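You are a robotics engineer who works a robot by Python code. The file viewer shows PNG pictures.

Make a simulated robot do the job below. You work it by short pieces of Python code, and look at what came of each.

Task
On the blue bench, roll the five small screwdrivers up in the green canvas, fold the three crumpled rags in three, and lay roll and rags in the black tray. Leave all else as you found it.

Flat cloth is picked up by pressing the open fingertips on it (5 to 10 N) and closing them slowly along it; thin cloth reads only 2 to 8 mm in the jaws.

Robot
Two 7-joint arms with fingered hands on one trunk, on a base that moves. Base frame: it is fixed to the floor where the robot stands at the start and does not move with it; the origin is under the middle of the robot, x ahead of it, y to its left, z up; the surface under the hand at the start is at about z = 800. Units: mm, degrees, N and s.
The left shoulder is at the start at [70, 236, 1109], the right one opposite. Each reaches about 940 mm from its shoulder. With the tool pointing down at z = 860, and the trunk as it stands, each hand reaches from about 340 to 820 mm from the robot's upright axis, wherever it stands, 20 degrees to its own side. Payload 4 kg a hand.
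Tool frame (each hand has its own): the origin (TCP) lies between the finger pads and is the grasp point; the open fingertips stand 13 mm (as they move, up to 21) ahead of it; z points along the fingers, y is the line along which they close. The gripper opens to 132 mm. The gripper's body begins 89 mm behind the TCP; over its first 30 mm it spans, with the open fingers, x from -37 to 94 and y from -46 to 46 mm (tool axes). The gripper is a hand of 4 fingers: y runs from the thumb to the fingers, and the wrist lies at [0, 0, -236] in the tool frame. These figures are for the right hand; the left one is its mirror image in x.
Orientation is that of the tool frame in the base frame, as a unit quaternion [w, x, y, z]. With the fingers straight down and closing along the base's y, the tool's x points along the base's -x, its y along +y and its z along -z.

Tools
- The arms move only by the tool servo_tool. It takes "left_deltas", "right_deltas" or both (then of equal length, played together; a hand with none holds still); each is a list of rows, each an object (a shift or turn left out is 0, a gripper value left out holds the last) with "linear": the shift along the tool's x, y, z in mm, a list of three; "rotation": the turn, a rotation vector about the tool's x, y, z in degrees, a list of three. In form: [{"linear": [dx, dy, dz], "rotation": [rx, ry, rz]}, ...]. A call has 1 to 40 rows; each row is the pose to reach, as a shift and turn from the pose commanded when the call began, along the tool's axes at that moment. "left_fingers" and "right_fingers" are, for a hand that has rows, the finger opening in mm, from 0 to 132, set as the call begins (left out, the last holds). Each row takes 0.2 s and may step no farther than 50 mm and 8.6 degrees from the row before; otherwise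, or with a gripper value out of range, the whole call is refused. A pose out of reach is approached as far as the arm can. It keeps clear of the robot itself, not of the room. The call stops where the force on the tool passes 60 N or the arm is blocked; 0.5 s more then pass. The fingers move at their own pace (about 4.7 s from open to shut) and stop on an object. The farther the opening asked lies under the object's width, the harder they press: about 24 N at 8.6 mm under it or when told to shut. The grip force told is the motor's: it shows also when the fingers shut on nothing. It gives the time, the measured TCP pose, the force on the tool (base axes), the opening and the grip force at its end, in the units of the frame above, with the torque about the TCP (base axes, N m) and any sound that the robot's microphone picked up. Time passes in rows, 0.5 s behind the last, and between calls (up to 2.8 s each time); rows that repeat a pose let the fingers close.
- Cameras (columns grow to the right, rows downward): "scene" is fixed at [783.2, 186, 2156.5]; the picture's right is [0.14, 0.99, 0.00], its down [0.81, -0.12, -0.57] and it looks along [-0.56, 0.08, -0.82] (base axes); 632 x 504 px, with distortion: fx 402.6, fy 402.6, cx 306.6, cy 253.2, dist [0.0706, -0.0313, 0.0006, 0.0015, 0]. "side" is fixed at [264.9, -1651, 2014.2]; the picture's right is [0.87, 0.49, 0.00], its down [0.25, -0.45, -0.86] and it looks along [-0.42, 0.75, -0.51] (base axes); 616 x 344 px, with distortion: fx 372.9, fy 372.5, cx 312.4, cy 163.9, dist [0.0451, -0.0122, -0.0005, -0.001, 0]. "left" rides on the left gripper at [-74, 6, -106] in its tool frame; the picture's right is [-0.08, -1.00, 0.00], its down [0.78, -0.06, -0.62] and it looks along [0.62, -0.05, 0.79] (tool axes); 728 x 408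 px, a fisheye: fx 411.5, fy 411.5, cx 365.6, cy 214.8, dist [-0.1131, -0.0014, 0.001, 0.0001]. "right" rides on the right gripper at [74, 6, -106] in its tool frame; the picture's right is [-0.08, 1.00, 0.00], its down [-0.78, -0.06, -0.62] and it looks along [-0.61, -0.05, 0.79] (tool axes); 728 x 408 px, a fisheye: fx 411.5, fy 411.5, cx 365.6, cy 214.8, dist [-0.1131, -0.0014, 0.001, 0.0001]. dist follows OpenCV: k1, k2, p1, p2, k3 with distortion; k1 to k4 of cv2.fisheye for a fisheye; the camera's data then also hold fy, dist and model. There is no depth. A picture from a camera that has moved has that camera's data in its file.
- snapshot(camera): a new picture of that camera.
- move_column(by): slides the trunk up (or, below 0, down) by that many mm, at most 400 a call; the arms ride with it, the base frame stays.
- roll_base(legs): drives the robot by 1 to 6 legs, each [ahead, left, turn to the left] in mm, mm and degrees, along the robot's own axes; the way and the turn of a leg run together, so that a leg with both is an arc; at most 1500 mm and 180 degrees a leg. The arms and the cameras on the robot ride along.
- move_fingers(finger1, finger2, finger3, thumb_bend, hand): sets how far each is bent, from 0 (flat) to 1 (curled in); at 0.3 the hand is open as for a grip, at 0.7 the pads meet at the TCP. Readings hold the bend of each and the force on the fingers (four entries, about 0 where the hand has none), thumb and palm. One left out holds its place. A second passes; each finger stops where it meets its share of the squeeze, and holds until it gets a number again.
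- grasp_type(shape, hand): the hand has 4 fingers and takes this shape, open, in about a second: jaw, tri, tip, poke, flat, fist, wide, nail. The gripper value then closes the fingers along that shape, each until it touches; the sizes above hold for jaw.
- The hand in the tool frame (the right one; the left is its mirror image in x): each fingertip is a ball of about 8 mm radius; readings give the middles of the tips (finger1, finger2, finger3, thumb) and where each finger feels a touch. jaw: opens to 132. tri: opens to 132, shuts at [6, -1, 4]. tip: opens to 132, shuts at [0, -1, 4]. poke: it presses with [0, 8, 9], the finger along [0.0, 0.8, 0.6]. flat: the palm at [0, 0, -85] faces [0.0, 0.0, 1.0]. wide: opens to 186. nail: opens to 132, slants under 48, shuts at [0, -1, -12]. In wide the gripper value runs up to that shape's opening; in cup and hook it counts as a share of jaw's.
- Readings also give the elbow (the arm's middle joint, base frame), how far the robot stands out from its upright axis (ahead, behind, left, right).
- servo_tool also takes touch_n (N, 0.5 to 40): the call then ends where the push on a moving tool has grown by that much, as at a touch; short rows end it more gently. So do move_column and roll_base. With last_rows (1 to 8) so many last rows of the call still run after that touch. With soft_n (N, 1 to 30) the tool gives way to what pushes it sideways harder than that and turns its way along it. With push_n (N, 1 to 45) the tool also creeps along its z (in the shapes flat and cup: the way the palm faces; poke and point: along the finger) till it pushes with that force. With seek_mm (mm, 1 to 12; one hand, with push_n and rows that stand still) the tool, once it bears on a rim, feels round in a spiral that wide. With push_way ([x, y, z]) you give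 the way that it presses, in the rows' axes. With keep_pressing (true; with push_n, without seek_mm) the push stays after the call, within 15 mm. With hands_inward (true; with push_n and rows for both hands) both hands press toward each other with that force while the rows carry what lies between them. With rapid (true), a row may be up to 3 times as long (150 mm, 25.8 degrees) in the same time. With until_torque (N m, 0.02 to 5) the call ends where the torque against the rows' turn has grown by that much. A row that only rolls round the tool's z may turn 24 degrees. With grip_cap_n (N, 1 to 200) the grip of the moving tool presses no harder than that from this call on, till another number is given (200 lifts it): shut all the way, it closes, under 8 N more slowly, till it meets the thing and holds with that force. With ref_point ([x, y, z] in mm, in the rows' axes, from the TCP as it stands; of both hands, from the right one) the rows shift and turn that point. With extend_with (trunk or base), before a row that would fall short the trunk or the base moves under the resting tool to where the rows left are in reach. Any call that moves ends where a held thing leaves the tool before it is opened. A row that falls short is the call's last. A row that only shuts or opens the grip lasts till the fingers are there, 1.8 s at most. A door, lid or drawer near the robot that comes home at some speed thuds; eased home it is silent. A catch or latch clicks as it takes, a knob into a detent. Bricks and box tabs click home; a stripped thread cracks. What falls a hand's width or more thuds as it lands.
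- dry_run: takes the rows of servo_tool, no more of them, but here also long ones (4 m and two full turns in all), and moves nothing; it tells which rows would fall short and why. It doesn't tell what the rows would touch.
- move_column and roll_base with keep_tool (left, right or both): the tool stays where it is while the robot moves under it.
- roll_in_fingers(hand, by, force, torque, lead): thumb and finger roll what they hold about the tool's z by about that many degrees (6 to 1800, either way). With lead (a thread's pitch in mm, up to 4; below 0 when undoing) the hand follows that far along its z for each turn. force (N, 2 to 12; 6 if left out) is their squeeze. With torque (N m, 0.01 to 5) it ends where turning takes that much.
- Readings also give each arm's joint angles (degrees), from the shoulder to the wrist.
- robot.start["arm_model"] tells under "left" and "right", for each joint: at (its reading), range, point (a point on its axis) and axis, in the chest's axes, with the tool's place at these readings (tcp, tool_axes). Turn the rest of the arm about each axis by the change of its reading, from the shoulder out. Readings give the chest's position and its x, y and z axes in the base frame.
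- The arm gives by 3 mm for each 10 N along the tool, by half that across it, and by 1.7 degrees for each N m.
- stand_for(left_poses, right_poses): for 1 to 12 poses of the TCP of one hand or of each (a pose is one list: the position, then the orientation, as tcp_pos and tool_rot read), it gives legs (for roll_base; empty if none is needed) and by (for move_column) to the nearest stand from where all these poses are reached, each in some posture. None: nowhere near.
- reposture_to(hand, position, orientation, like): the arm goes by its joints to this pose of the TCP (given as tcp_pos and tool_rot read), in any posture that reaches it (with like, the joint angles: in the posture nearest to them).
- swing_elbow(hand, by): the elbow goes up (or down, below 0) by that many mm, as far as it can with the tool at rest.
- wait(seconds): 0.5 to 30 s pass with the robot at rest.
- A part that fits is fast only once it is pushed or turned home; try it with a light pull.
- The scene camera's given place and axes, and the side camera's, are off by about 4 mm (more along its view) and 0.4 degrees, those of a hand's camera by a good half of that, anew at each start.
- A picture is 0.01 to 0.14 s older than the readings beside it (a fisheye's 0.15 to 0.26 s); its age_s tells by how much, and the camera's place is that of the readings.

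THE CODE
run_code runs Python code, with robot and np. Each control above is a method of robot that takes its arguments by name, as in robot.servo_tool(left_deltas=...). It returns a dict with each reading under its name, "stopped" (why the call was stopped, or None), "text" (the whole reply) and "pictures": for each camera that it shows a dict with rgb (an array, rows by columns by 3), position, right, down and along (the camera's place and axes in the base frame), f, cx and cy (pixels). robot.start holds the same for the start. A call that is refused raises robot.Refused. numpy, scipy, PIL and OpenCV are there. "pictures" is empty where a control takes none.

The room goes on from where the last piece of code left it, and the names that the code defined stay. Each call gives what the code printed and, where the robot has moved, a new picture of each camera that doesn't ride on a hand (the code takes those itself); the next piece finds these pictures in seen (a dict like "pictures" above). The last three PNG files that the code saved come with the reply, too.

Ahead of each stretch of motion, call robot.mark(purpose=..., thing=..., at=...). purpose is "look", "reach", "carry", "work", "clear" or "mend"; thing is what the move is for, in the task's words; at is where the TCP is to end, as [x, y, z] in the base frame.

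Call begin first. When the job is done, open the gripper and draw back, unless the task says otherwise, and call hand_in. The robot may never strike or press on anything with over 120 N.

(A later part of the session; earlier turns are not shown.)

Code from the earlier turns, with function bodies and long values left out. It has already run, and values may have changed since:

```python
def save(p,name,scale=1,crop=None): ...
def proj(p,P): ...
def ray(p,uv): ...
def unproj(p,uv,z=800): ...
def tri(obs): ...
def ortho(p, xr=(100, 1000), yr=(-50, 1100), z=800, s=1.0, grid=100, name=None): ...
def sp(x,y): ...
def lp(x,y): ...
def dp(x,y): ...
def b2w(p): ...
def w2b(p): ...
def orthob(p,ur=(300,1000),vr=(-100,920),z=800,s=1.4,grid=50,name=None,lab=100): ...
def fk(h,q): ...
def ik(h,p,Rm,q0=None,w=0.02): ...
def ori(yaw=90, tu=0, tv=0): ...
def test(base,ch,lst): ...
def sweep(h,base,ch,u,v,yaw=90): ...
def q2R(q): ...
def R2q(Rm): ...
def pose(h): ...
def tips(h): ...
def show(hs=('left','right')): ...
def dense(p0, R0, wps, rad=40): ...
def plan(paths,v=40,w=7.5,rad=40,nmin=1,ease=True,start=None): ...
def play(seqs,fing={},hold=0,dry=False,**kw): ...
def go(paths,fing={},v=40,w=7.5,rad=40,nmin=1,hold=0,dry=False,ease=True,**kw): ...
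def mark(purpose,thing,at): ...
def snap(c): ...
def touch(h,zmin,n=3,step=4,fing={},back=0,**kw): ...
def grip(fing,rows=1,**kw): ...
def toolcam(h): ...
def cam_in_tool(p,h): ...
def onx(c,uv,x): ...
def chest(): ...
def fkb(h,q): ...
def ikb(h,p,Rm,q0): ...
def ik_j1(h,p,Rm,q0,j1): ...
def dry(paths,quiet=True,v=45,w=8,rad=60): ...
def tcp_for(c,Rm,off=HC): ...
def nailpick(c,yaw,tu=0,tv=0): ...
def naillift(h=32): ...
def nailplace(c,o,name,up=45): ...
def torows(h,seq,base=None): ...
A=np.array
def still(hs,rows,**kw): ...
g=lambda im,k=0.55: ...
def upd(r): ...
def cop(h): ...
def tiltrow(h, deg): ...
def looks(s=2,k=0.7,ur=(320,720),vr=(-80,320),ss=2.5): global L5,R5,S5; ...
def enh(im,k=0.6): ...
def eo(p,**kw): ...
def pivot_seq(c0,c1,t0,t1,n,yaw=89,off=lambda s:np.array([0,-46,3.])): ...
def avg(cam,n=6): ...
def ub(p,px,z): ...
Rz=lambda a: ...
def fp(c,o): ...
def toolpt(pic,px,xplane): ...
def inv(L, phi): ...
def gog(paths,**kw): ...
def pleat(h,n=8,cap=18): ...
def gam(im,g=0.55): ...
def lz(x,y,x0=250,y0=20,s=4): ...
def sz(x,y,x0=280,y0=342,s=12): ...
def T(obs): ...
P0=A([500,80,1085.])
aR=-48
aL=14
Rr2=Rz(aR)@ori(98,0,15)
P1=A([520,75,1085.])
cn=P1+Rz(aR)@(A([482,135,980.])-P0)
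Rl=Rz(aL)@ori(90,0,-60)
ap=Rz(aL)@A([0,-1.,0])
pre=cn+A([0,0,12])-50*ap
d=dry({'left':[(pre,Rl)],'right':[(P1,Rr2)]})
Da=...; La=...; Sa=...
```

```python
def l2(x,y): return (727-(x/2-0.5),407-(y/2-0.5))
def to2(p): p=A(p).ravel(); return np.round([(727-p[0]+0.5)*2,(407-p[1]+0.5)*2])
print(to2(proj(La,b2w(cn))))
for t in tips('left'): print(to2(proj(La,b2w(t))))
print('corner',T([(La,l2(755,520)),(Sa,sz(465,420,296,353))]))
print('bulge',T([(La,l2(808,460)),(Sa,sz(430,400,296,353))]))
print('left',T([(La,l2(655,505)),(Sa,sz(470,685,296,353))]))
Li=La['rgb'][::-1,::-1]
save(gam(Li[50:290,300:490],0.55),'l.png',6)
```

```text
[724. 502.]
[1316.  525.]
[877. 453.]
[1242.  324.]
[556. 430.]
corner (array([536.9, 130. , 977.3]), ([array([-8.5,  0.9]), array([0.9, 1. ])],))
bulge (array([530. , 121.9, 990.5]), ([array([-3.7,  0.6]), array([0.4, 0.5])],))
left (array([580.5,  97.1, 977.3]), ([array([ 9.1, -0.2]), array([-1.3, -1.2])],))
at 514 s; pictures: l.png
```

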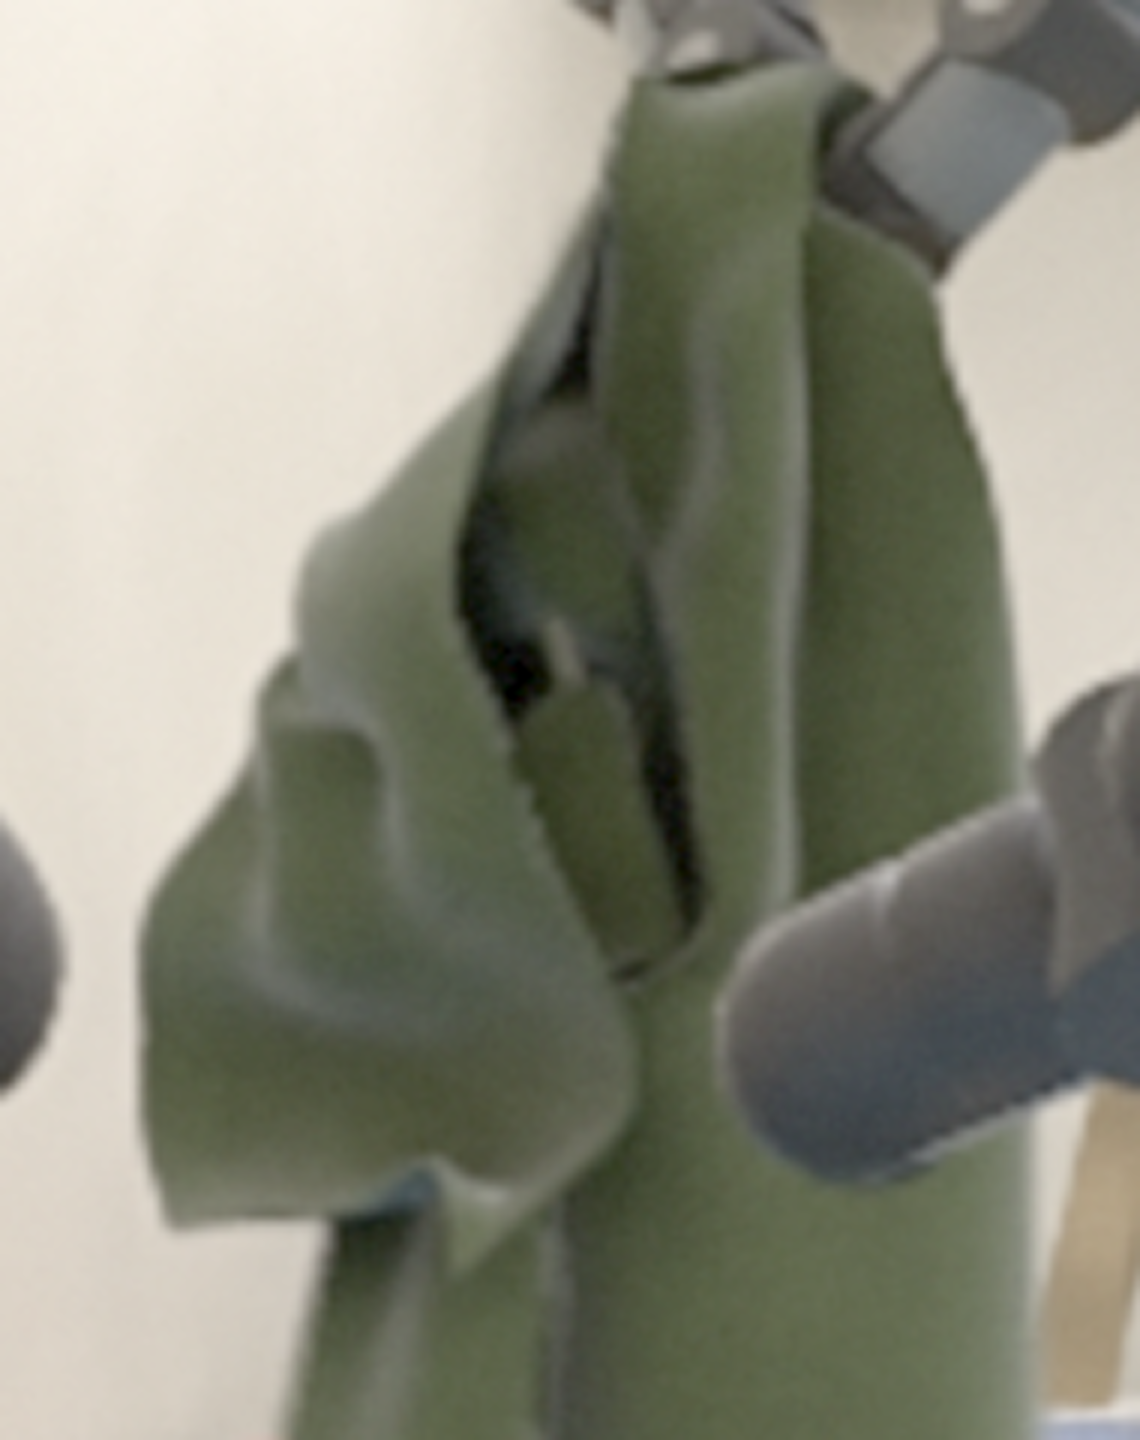

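```python
tg=A([540,120,986.])
mark('mend','green canvas: pinch its free corner',tg)
gog({'left':[(tg,Rl)]},fing={'left':31},v=12,w=4)
grip({'left':0},rows=2,grip_cap_n=24)
snap('left');La=avg('left',3);Ra=avg('right',2);Sa=avg('scene',4)
save(gam(La['rgb'],0.6)[::-1,::-1],'lr.png',2)
p=proj(Sa,b2w(cn));x,y=np.round(A(p).ravel()[:2]).astype(int)
save(gam(Sa['rgb'][y-40:y+40,x-40:x+40],0.7),'s.png',10);print(x-40,y-40)
show(['left','right']);print(tips('left'))
```

```text
296 353
t 518.2 stopped: None
left [540.6 120.6 986.2] z [ 0.21 -0.84 -0.5 ] y [-0.97 -0.24 -0.01] F [ 1.7  1.5 -1. ] w 0.0 gf 23.4 ff [0.0, 0.1, 0.1, 0.0, 0.0, 0.0] q [107, 54, -113, 128, -17, 5, 0]
right [ 519.8   74.  1085.1] z [ 0.2   0.17 -0.97] y [-0.76  0.65 -0.04] F [-0.2 -0.5  0.2] w 0.0 gf 24.1 ff [0.0, 0.1, 0.0, 0.0, 0.0, 0.0] q [137, 30, -102, 117, -71, 30, 43]
[[ 452.18232133  112.08094511  966.15401395]
 [ 538.41706456  114.05696261  982.22399884]
 [ 460.62718486   87.60534823 1004.39011518]
 [ 546.71220217  118.74787083  985.05173153]]
at 518 s; pictures: scene, side, lr.png, s.png
```

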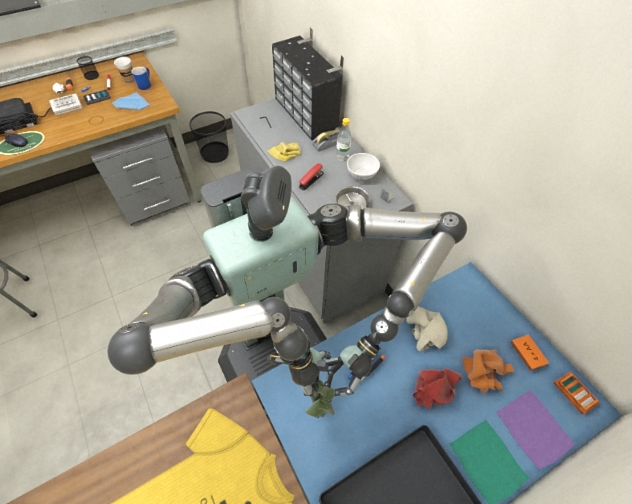

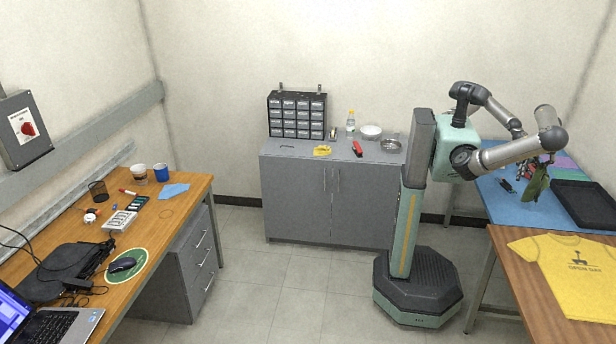

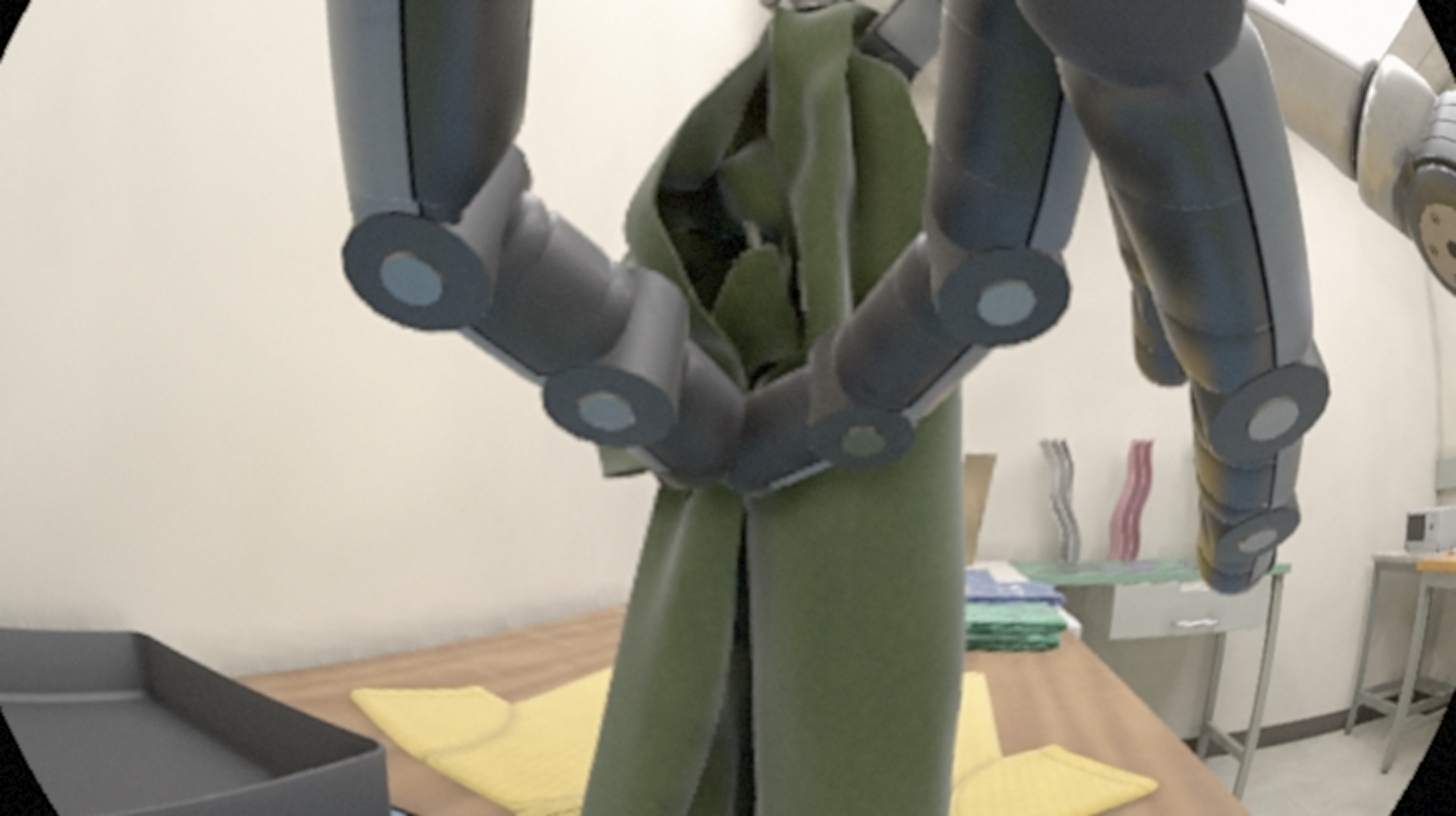

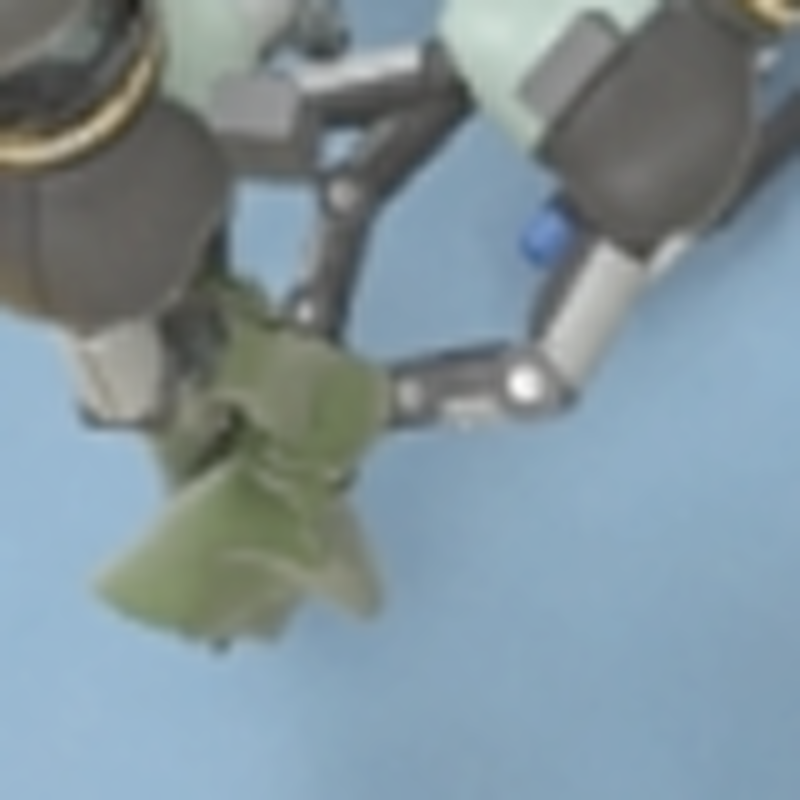

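```python
print({k:(v if k!='rgb' else None) for k,v in La.items()})
pl,Rl_=pose('left')
def camrel(pic,h):
    p,Rm=pose(h)
    return dict(position=Rm.T@(w2b(A(pic['position']))-p),**{k:Rm.T@w2b(A(pic[k])) for k in ['right','down','along']})
CL=camrel(La,'left');print(CL)
def mkcam(p,Rm,pic=La,C=CL):
    q=dict(pic);q['position']=b2w(A(p)+Rm@C['position'])
    for k in ['right','down','along']: q[k]=b2w(Rm@C[k])
    return q
# view 1 expressed with the canvas in its new pose
p1=P1+Rz(aR)@(A([489.6,224.1,954.9])-P0); c1=mkcam(p1+A([0,-0.9,0]),Rz(aR)@ori(90,0,-60))
c2=mkcam(A([536.6,173.4,991.5]),Rl)
print('corner',T([(c1,lz(512,660)),(c2,l2(752,524))]))
print('notch',T([(c1,lz(470,612)),(c2,l2(743,487))]))
print('left',T([(c2,l2(657,507)),(La,l2(604,477))]))
print('shaft',T([(c2,l2(785,312)),(La,l2(750,226))]))
print(to2(proj(La,b2w(pl))))
Li=La['rgb'][::-1,::-1]
save(gam(Li[130:280,280:470],0.55),'l.png',6)
```

```text
{'position': array([381.6, 408.9, 975.2]), 'right': array([ 0.7943,  0.6047, -0.0586]), 'down': array([-0.0379,  0.1455,  0.9886]), 'along': array([ 0.6064, -0.783 ,  0.1385]), 'f': 411.5, 'cx': 365.6, 'cy': 214.8, 'fy': 411.5, 'dist': array([-1.131e-01, -1.400e-03,  1.000e-03,  1.000e-04]), 'model': 'fisheye', 'age_s': 0.171, 'rgb': None}
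{'position': array([ -73.74031442,    6.46848422, -105.12832511]), 'right': array([-7.61328443e-02, -9.97101907e-01,  3.41125199e-04]), 'down': array([ 0.78371356, -0.05999902, -0.61816648]), 'along': array([ 0.61641426, -0.04686438,  0.78602125])}
corner (array([544.9, 116.9, 978. ]), ([array([-0.2, -4.5]), array([0.7, 5.4])],))
notch (array([548.8, 111.7, 985.4]), ([array([-0. , -2.8]), array([0.5, 3.3])],))
left (array([592.1,  50.5, 978. ]), ([array([-0.8,  1.5]), array([ 1. , -1.9])],))
shaft (array([ 546.2,   87.9, 1031.3]), ([array([0., 0.]), array([ 0.1, -0. ])],))
[718. 429.]
at 518 s; pictures: l.png
```

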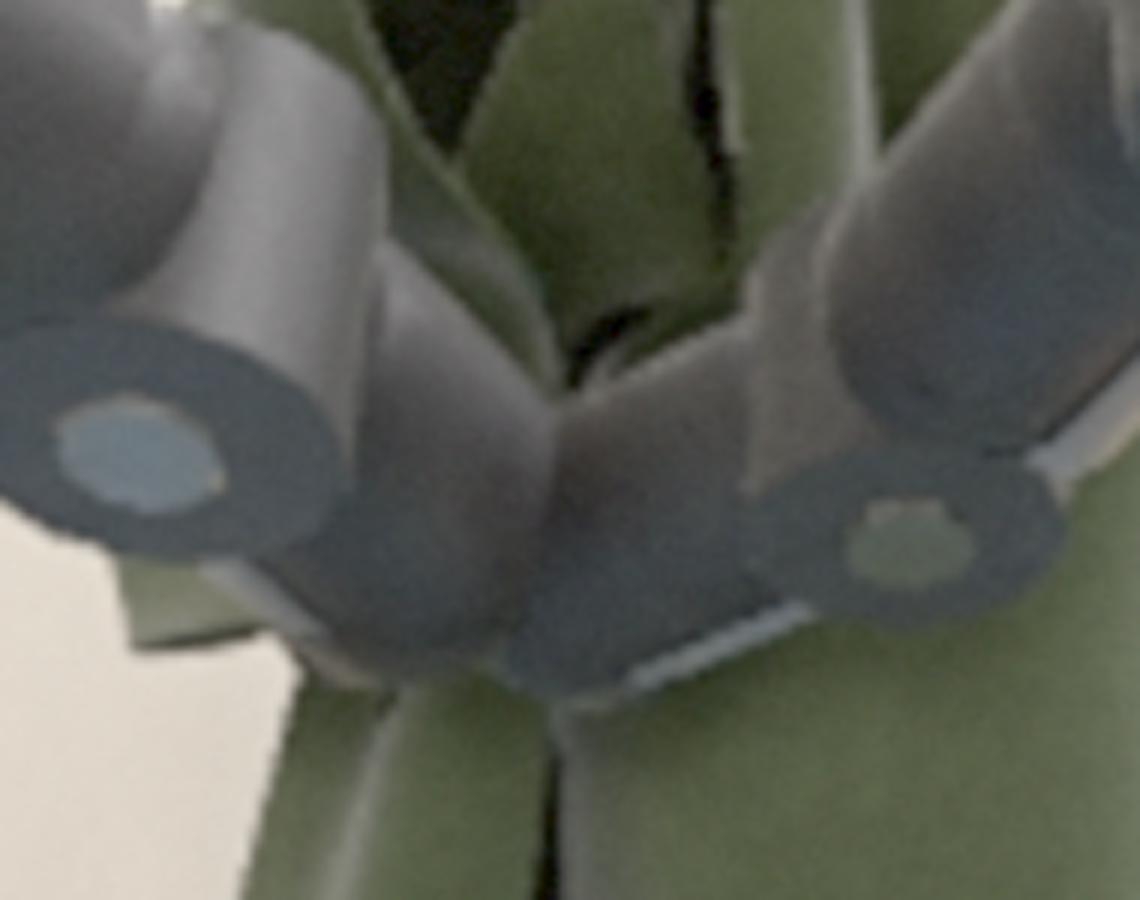

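```python
def rb(c,px):
    r=ray(c,px)
    o=w2b(A(c['position'])); d=w2b(r[1] if isinstance(r,tuple) else r)
    return o,d/np.linalg.norm(d)
for nm,c,px in [('v1 tube R',c1,lz(590,750)),('v1 strip R',c1,lz(452,750)),('v1 strip L',c1,lz(270,750)),('v2 tube R',c2,l2(945,600)),('v2 gap',c2,l2(783,600)),('v2 L',c2,l2(692,600)),('v3 tube R',La,l2(958,580)),('v3 gap',La,l2(742,580)),('v3 L',La,l2(632,580))]:
    o,d=rb(c,px)
    print(nm,[np.round(o+d*(v-o[1])/d[1]).tolist() for v in (120,100,80,60)])
```

```text
v1 tube R [[531.0, 120.0, 970.0], [507.0, 100.0, 973.0], [483.0, 80.0, 976.0], [459.0, 60.0, 980.0]]
v1 strip R [[559.0, 120.0, 966.0], [539.0, 100.0, 969.0], [518.0, 80.0, 972.0], [498.0, 60.0, 975.0]]
v1 strip L [[590.0, 120.0, 962.0], [573.0, 100.0, 965.0], [557.0, 80.0, 967.0], [541.0, 60.0, 970.0]]
v2 tube R [[500.0, 120.0, 961.0], [500.0, 100.0, 959.0], [500.0, 80.0, 957.0], [500.0, 60.0, 955.0]]
v2 gap [[535.0, 120.0, 959.0], [540.0, 100.0, 957.0], [544.0, 80.0, 954.0], [548.0, 60.0, 952.0]]
v2 L [[556.0, 120.0, 957.0], [563.0, 100.0, 955.0], [569.0, 80.0, 952.0], [576.0, 60.0, 949.0]]
v3 tube R [[502.0, 120.0, 964.0], [502.0, 100.0, 963.0], [502.0, 80.0, 961.0], [501.0, 60.0, 959.0]]
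v3 gap [[535.0, 120.0, 963.0], [541.0, 100.0, 961.0], [546.0, 80.0, 959.0], [551.0, 60.0, 957.0]]
v3 L [[554.0, 120.0, 961.0], [562.0, 100.0, 959.0], [570.0, 80.0, 956.0], [578.0, 60.0, 954.0]]
at 518 s; pictures: none, as the robot has not moved
```

```python
tg=A([542,155,1000.])
mark('mend','green canvas: draw the corner out',tg)
gog({'left':[(tg,Rl)]},v=10,w=4)
snap('left');Lb=La;La=avg('left',3);Sa=avg('scene',4)
save(gam(La['rgb'],0.6)[::-1,::-1],'lr.png',2)
p=proj(Sa,b2w(cn));x,y=np.round(A(p).ravel()[:2]).astype(int)
save(gam(Sa['rgb'][y-40:y+40,x-40:x+40],0.7),'s.png',10);print(x-40,y-40)
show(['left','right'])
```

```text
296 353
t 520.0 stopped: None
left [541.5 155.  999.4] z [ 0.2  -0.84 -0.5 ] y [-0.97 -0.24  0.01] F [ 1.9  0.7 -1.2] w 0.0 gf 3.6 ff [0.1, 0.1, 0.0, 0.1, 0.1, 0.1] q [109, 60, -112, 128, -20, 11, -1]
right [ 520.    74.1 1085.1] z [ 0.2   0.17 -0.97] y [-0.76  0.65 -0.04] F [-0.1 -0.3  0.4] w 0.0 gf 24.4 ff [0.0, 0.1, 0.0, 0.0, 0.0, 0.0] q [137, 30, -102, 117, -71, 30, 42]
at 520 s; pictures: scene, side, lr.png, s.png
```

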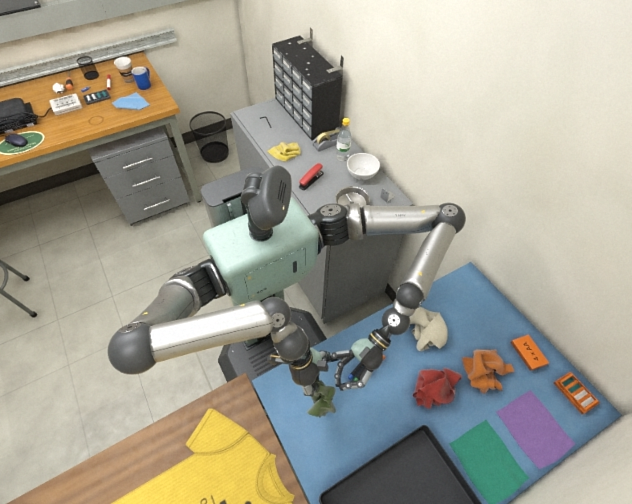

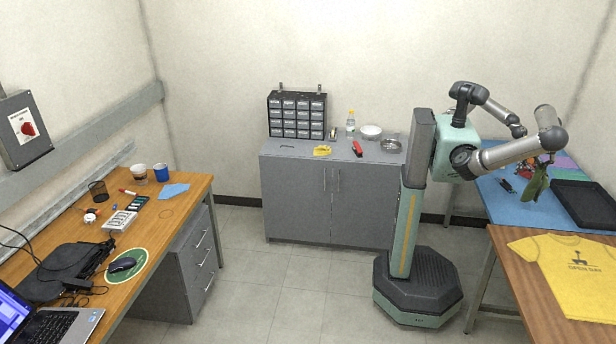

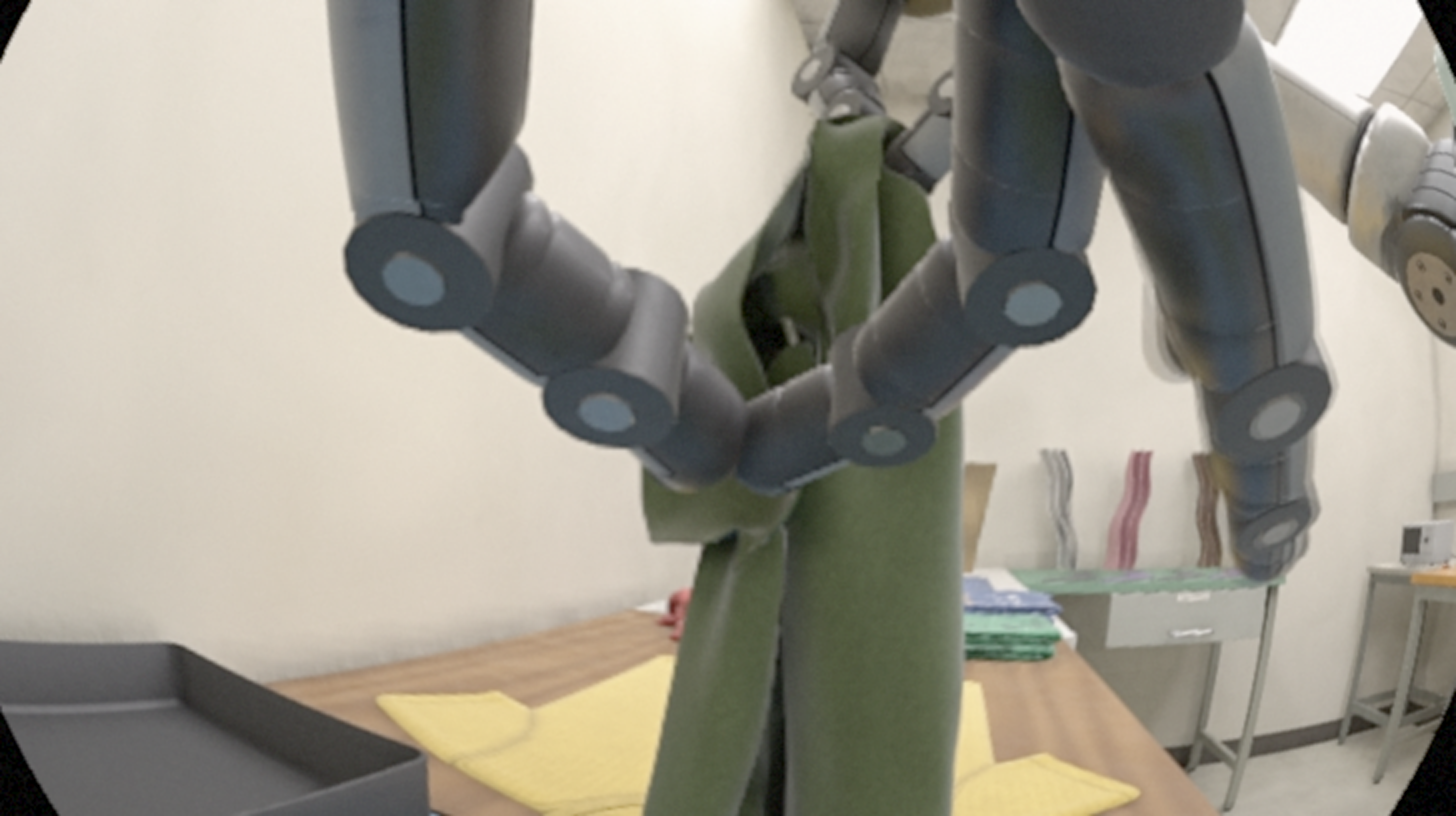

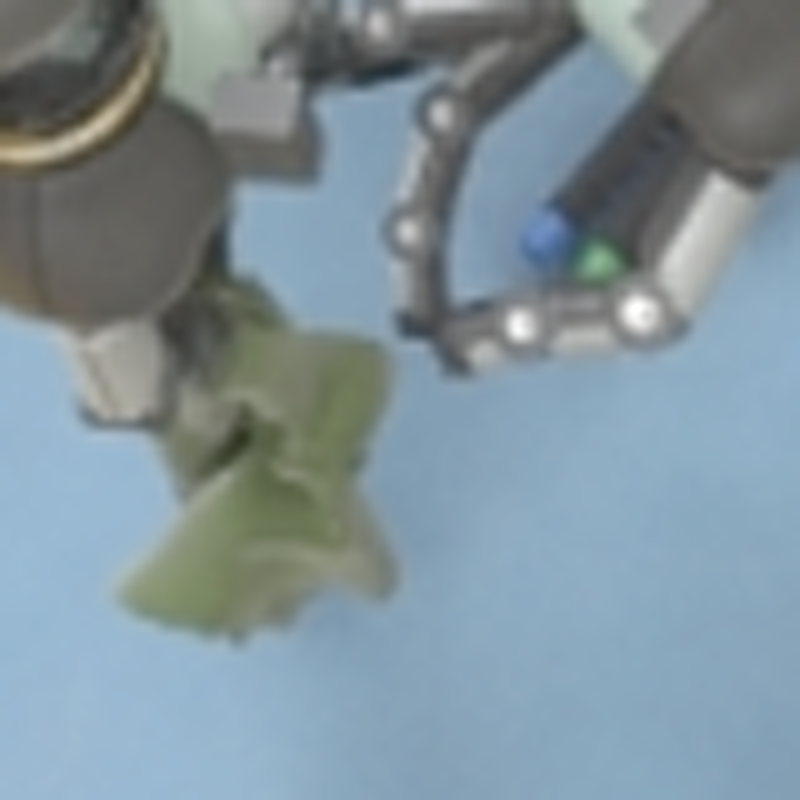

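```python
tg=A([546,107.5,995.])
mark('mend','green canvas: pinch its free corner deeper',tg)
gog({'left':[(A([540,135,996.]),Rl),(tg,Rl)]},fing={'left':30},v=7,w=4,rad=15)
snap('left');Lb=avg('left',2)
grip({'left':0},rows=2,grip_cap_n=24)
snap('left');La=avg('left',2)
save(np.vstack([gam(Lb['rgb'],0.6)[::-1,::-1][60:330,200:560],gam(La['rgb'],0.6)[::-1,::-1][60:330,200:560]]),'lr.png',3)
show(['left','right'])
```

```text
t 525.5 stopped: None
left [546.6 107.  995.4] z [ 0.22 -0.84 -0.5 ] y [-0.97 -0.25 -0.  ] F [ 1.9  1.2 -0.5] w 0.0 gf 24.0 ff [0.1, 0.0, 0.0, 0.1, 0.0, 0.0] q [108, 52, -112, 127, -17, 4, 2]
right [ 519.9   74.  1085. ] z [ 0.2   0.17 -0.97] y [-0.76  0.65 -0.04] F [ 0.  -0.2  0.2] w 0.0 gf 23.7 ff [0.1, 0.1, 0.0, 0.1, 0.0, 0.0] q [137, 30, -102, 117, -71, 30, 43]
at 526 s; pictures: scene, side, lr.png
```

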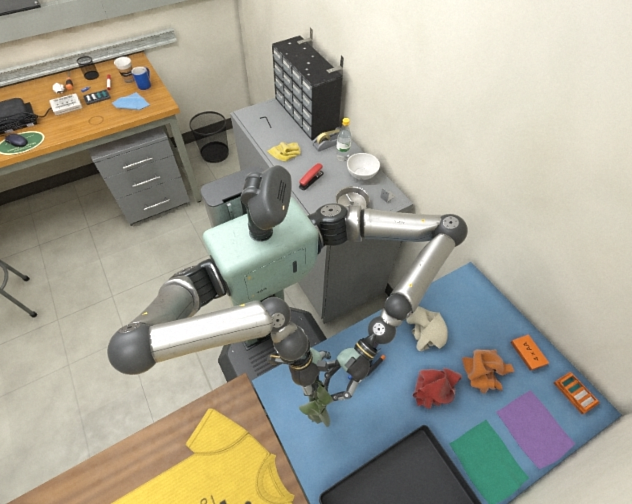

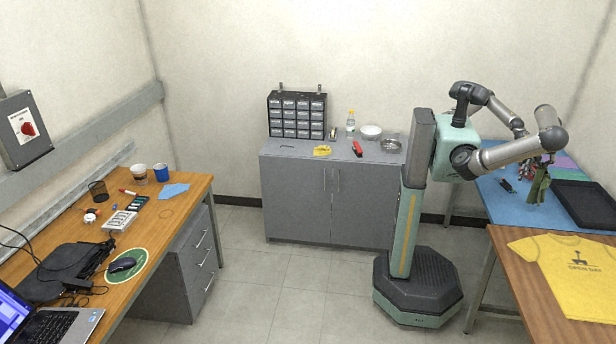

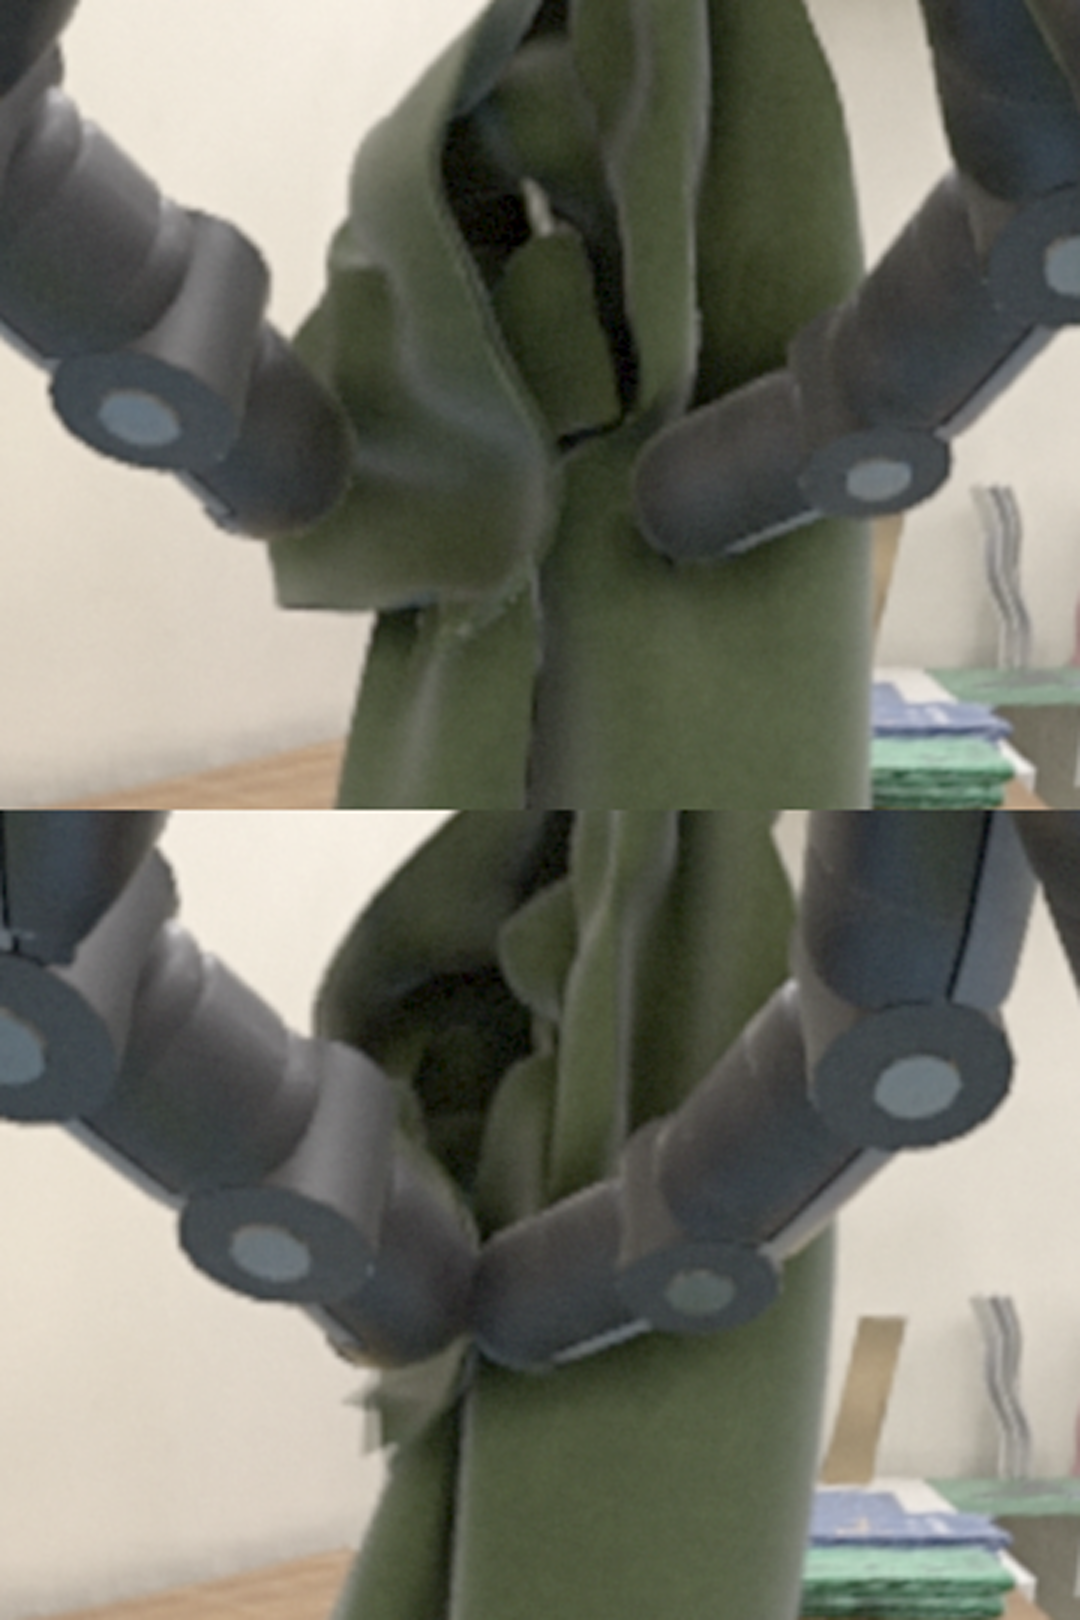

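```python
tg=A([548,140,1005.])
mark('mend','green canvas: draw the corner out',tg)
gog({'left':[(tg,Rl)]},v=8,w=4,hold=2)
snap('left');La=avg('left',3);Sa=avg('scene',4)
save(gam(La['rgb'],0.6)[::-1,::-1],'lr.png',2)
p=proj(Sa,b2w(cn));x,y=np.round(A(p).ravel()[:2]).astype(int)
save(gam(Sa['rgb'][y-40:y+40,x-40:x+40],0.7),'s.png',10);print(x-40,y-40)
show(['left','right'])
```

```text
296 353
t 527.6 stopped: None
left [ 547.6  140.1 1004.9] z [ 0.21 -0.84 -0.5 ] y [-0.97 -0.24 -0.  ] F [ 1.8  0.9 -1.4] w 0.0 gf 24.2 ff [0.0, 0.0, 0.0, 0.0, 0.1, 0.0] q [109, 58, -111, 127, -20, 9, 0]
right [ 519.9   74.1 1085.1] z [ 0.2   0.17 -0.97] y [-0.76  0.65 -0.04] F [-0.2 -0.3  0.6] w 0.0 gf 23.6 ff [0.0, 0.0, 0.1, 0.0, 0.0, 0.0] q [137, 30, -102, 117, -71, 30, 43]
at 528 s; pictures: scene, side, lr.png, s.png
```

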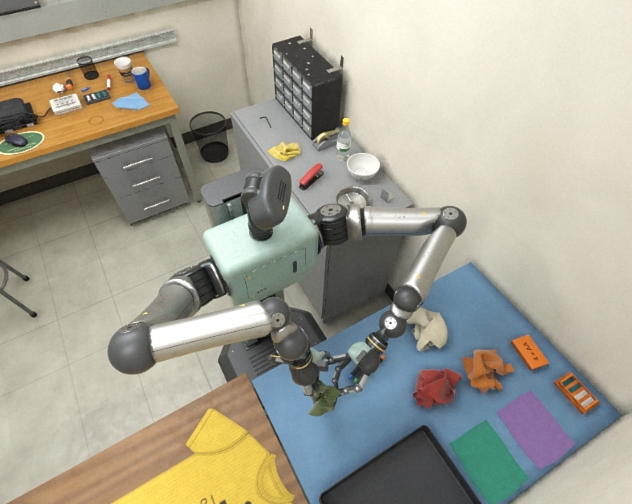

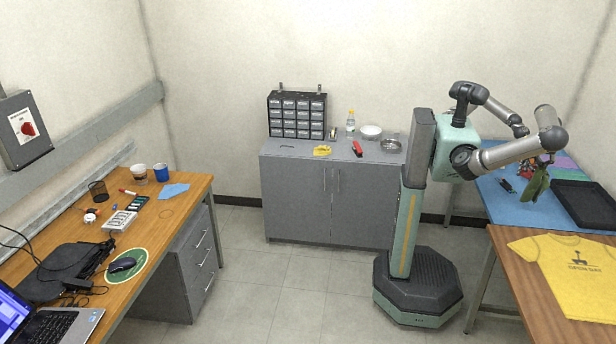

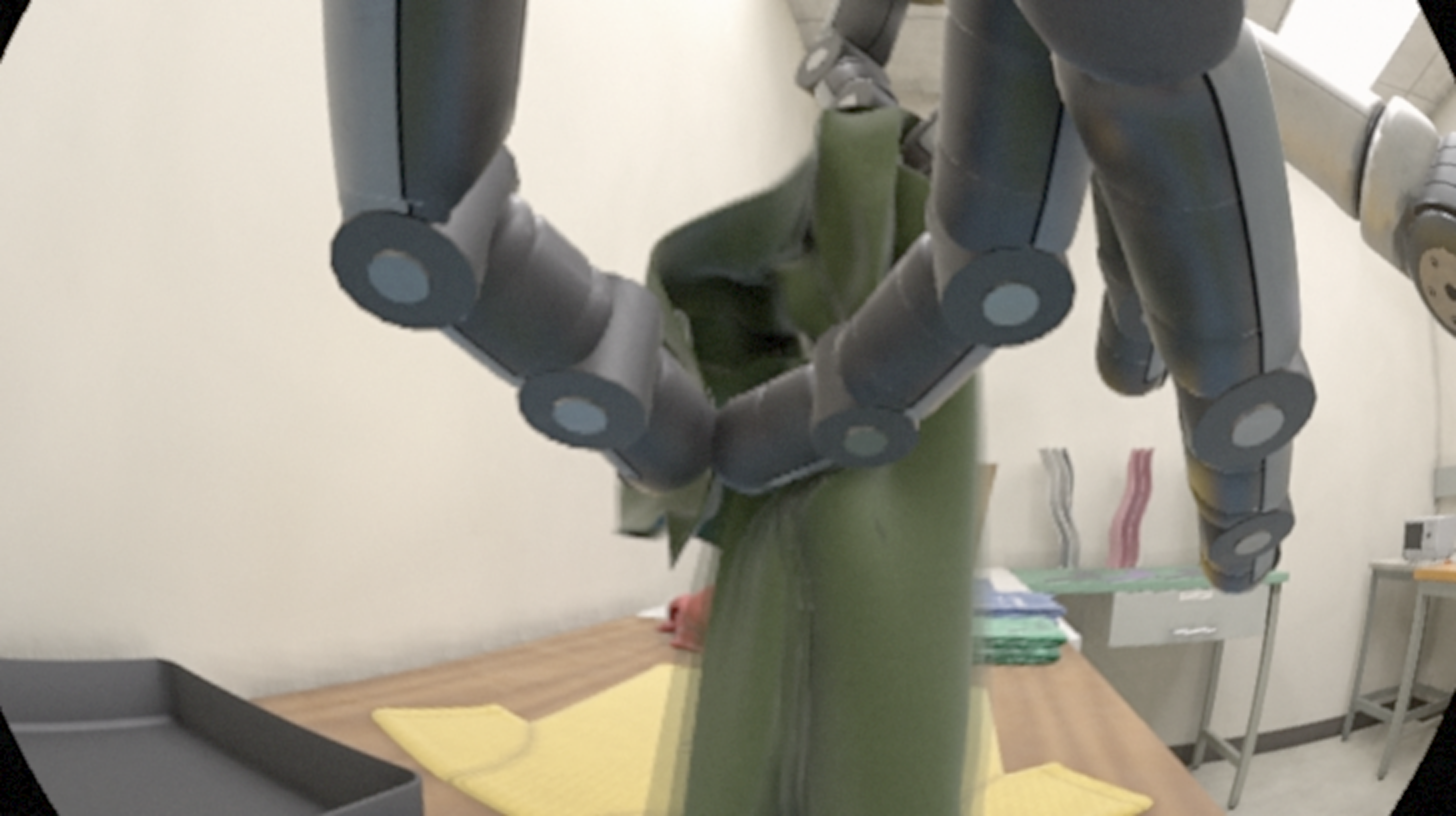

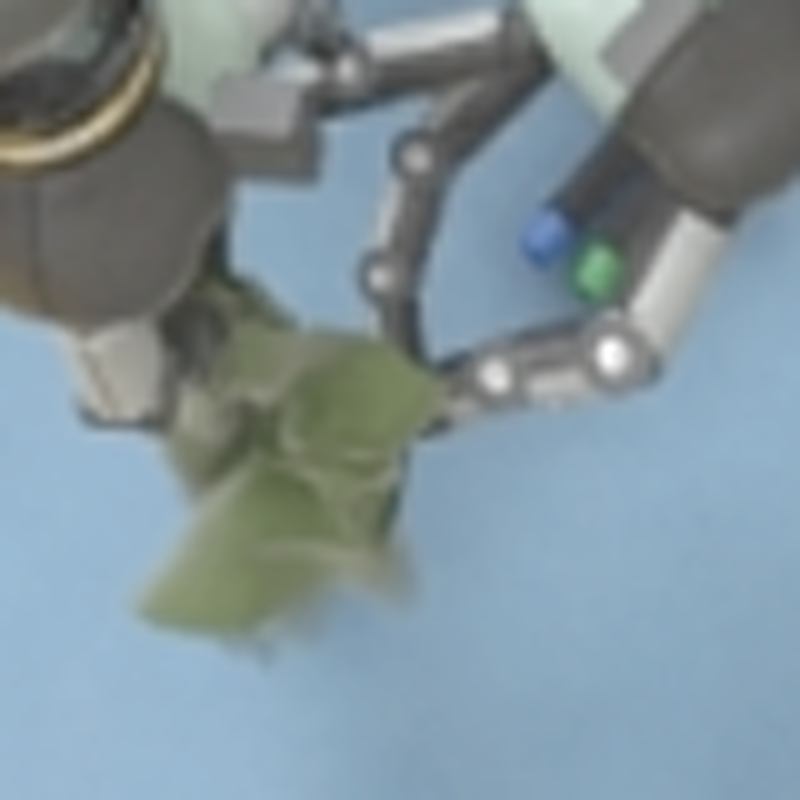

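```python
pL=A([540,150,1062.]); pR=A([525,62,1040.])
RR=ori(98,0,25)
mark('mend','green canvas: hand it over to the left hand',pL)
d=dry({'left':[(pL,Rl)],'right':[(pR,RR)]});print(d)
gog({'left':[(A([547,150,1015.]),Rl),(pL,Rl)],'right':[(A([522,68,1070.]),ori(85,0,20)),(pR,RR)]},v=8,w=5)
show(['left','right'])
snap('left');La=avg('left',2);Ra=avg('right',2)
save(np.vstack([gam(La['rgb'],0.65)[::-1,::-1],gam(Ra['rgb'],0.65)]),'lr.png',2)
```

```text
(7, 'every row is in reach')
t 532.0 stopped: None
left [ 540.1  149.5 1062.2] z [ 0.21 -0.84 -0.5 ] y [-0.97 -0.24 -0.  ] F [ 1.6  0.6 -1.2] w 0.0 gf 23.9 ff [0.0, 0.1, 0.1, 0.1, 0.1, 0.0] q [116, 60, -108, 129, -24, 14, 7]
right [ 525.    62.2 1039.8] z [-0.    0.42 -0.91] y [-0.99 -0.12 -0.05] F [-0.4 -0.5  0.8] w 0.0 gf 24.6 ff [0.1, 0.1, 0.0, 0.1, 0.0, 0.0] q [130, 42, -109, 116, -56, 35, -11]
at 532 s; pictures: scene, side, lr.png
```

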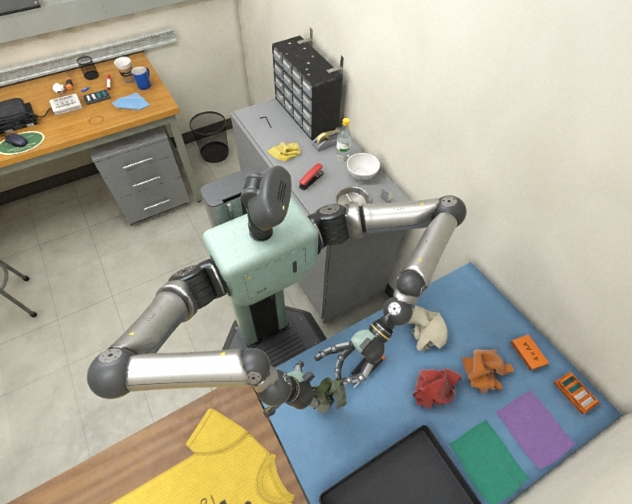

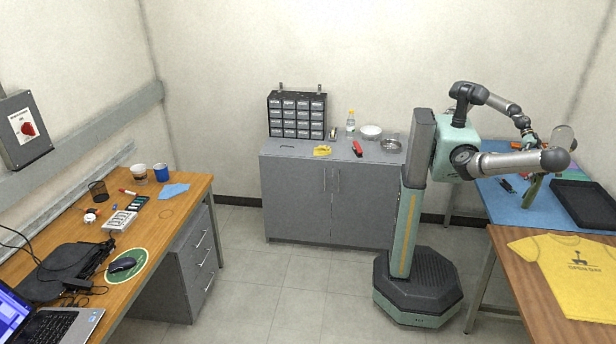

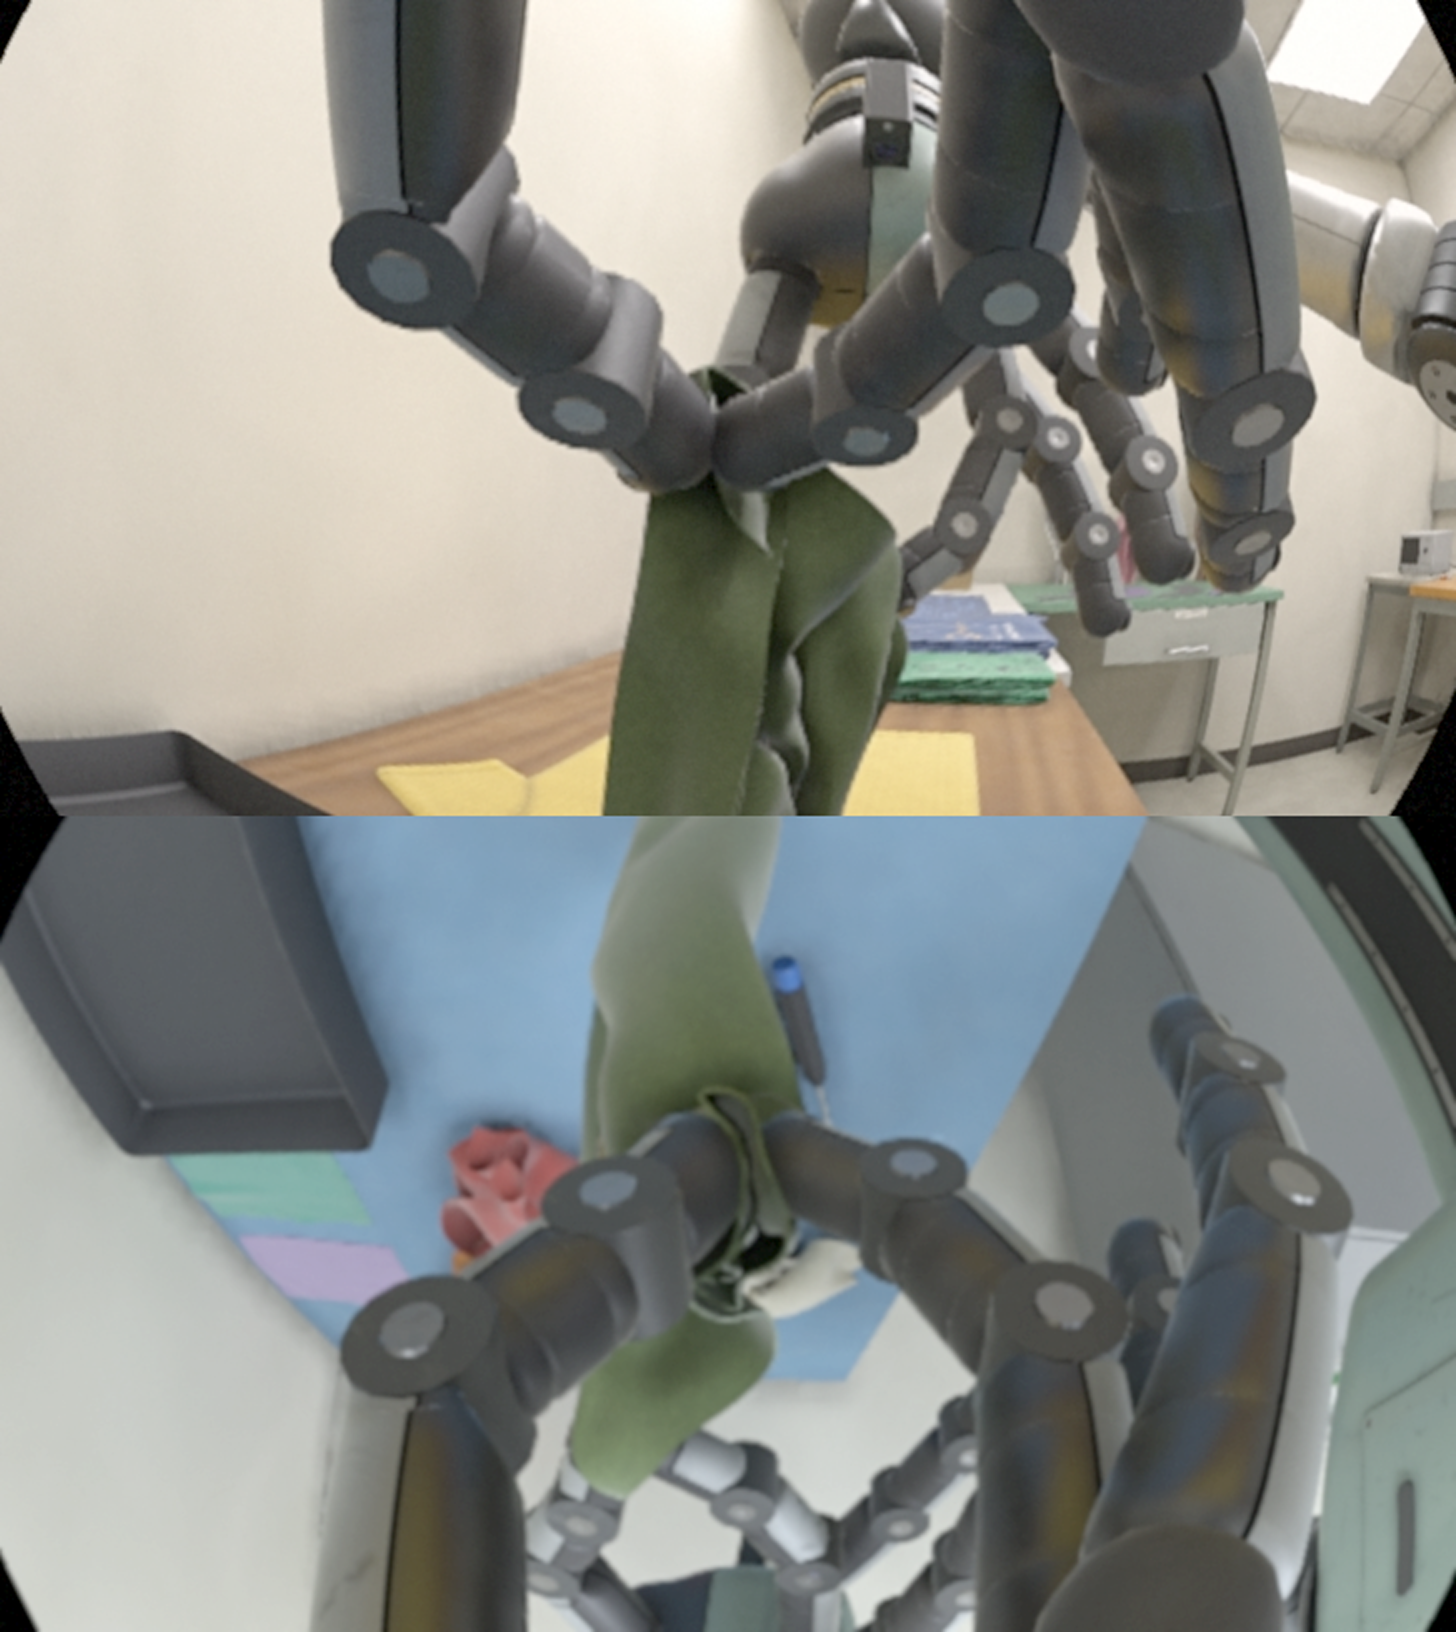

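```python
pV=A([530,-15,975.]); RV=ori(90,0,55)
mark('mend','green canvas: let go with the right hand',pV)
grip({'right':44},rows=1)
gog({'right':[(A([525,20,1040.]),ori(95,0,32)),(pV,RV)]},v=20,w=6,hold=1)
show(['left','right'])
snap('left');La=avg('left',2);Ra=avg('right',2);Sa=avg('scene',3)
save(np.vstack([gam(La['rgb'],0.65)[::-1,::-1],gam(Ra['rgb'],0.65)[::-1,::-1]]),'lr.png',2)
save(eo(Sa,ur=(330,760),vr=(-70,400),z=810,s=2,grid=50),'a.png')
```

```text
t 536.4 stopped: None
left [ 540.3  149.4 1062.2] z [ 0.21 -0.84 -0.5 ] y [-0.97 -0.24 -0.  ] F [ 1.7  1.1 -1.7] w 0.0 gf 23.6 ff [0.1, 0.1, 0.1, 0.0, 0.1, 0.0] q [116, 60, -108, 128, -24, 14, 7]
right [530.3 -14.1 975.2] z [ 0.    0.82 -0.57] y [-1. -0. -0.] F [-0.5 -1.1  1.6] w 44.5 gf 0.0 ff [0.0, 0.0, 0.0, 0.1, 0.0, 0.0] q [114, 70, -117, 118, -34, 38, -24]
at 537 s; pictures: scene, side, lr.png, a.png
```

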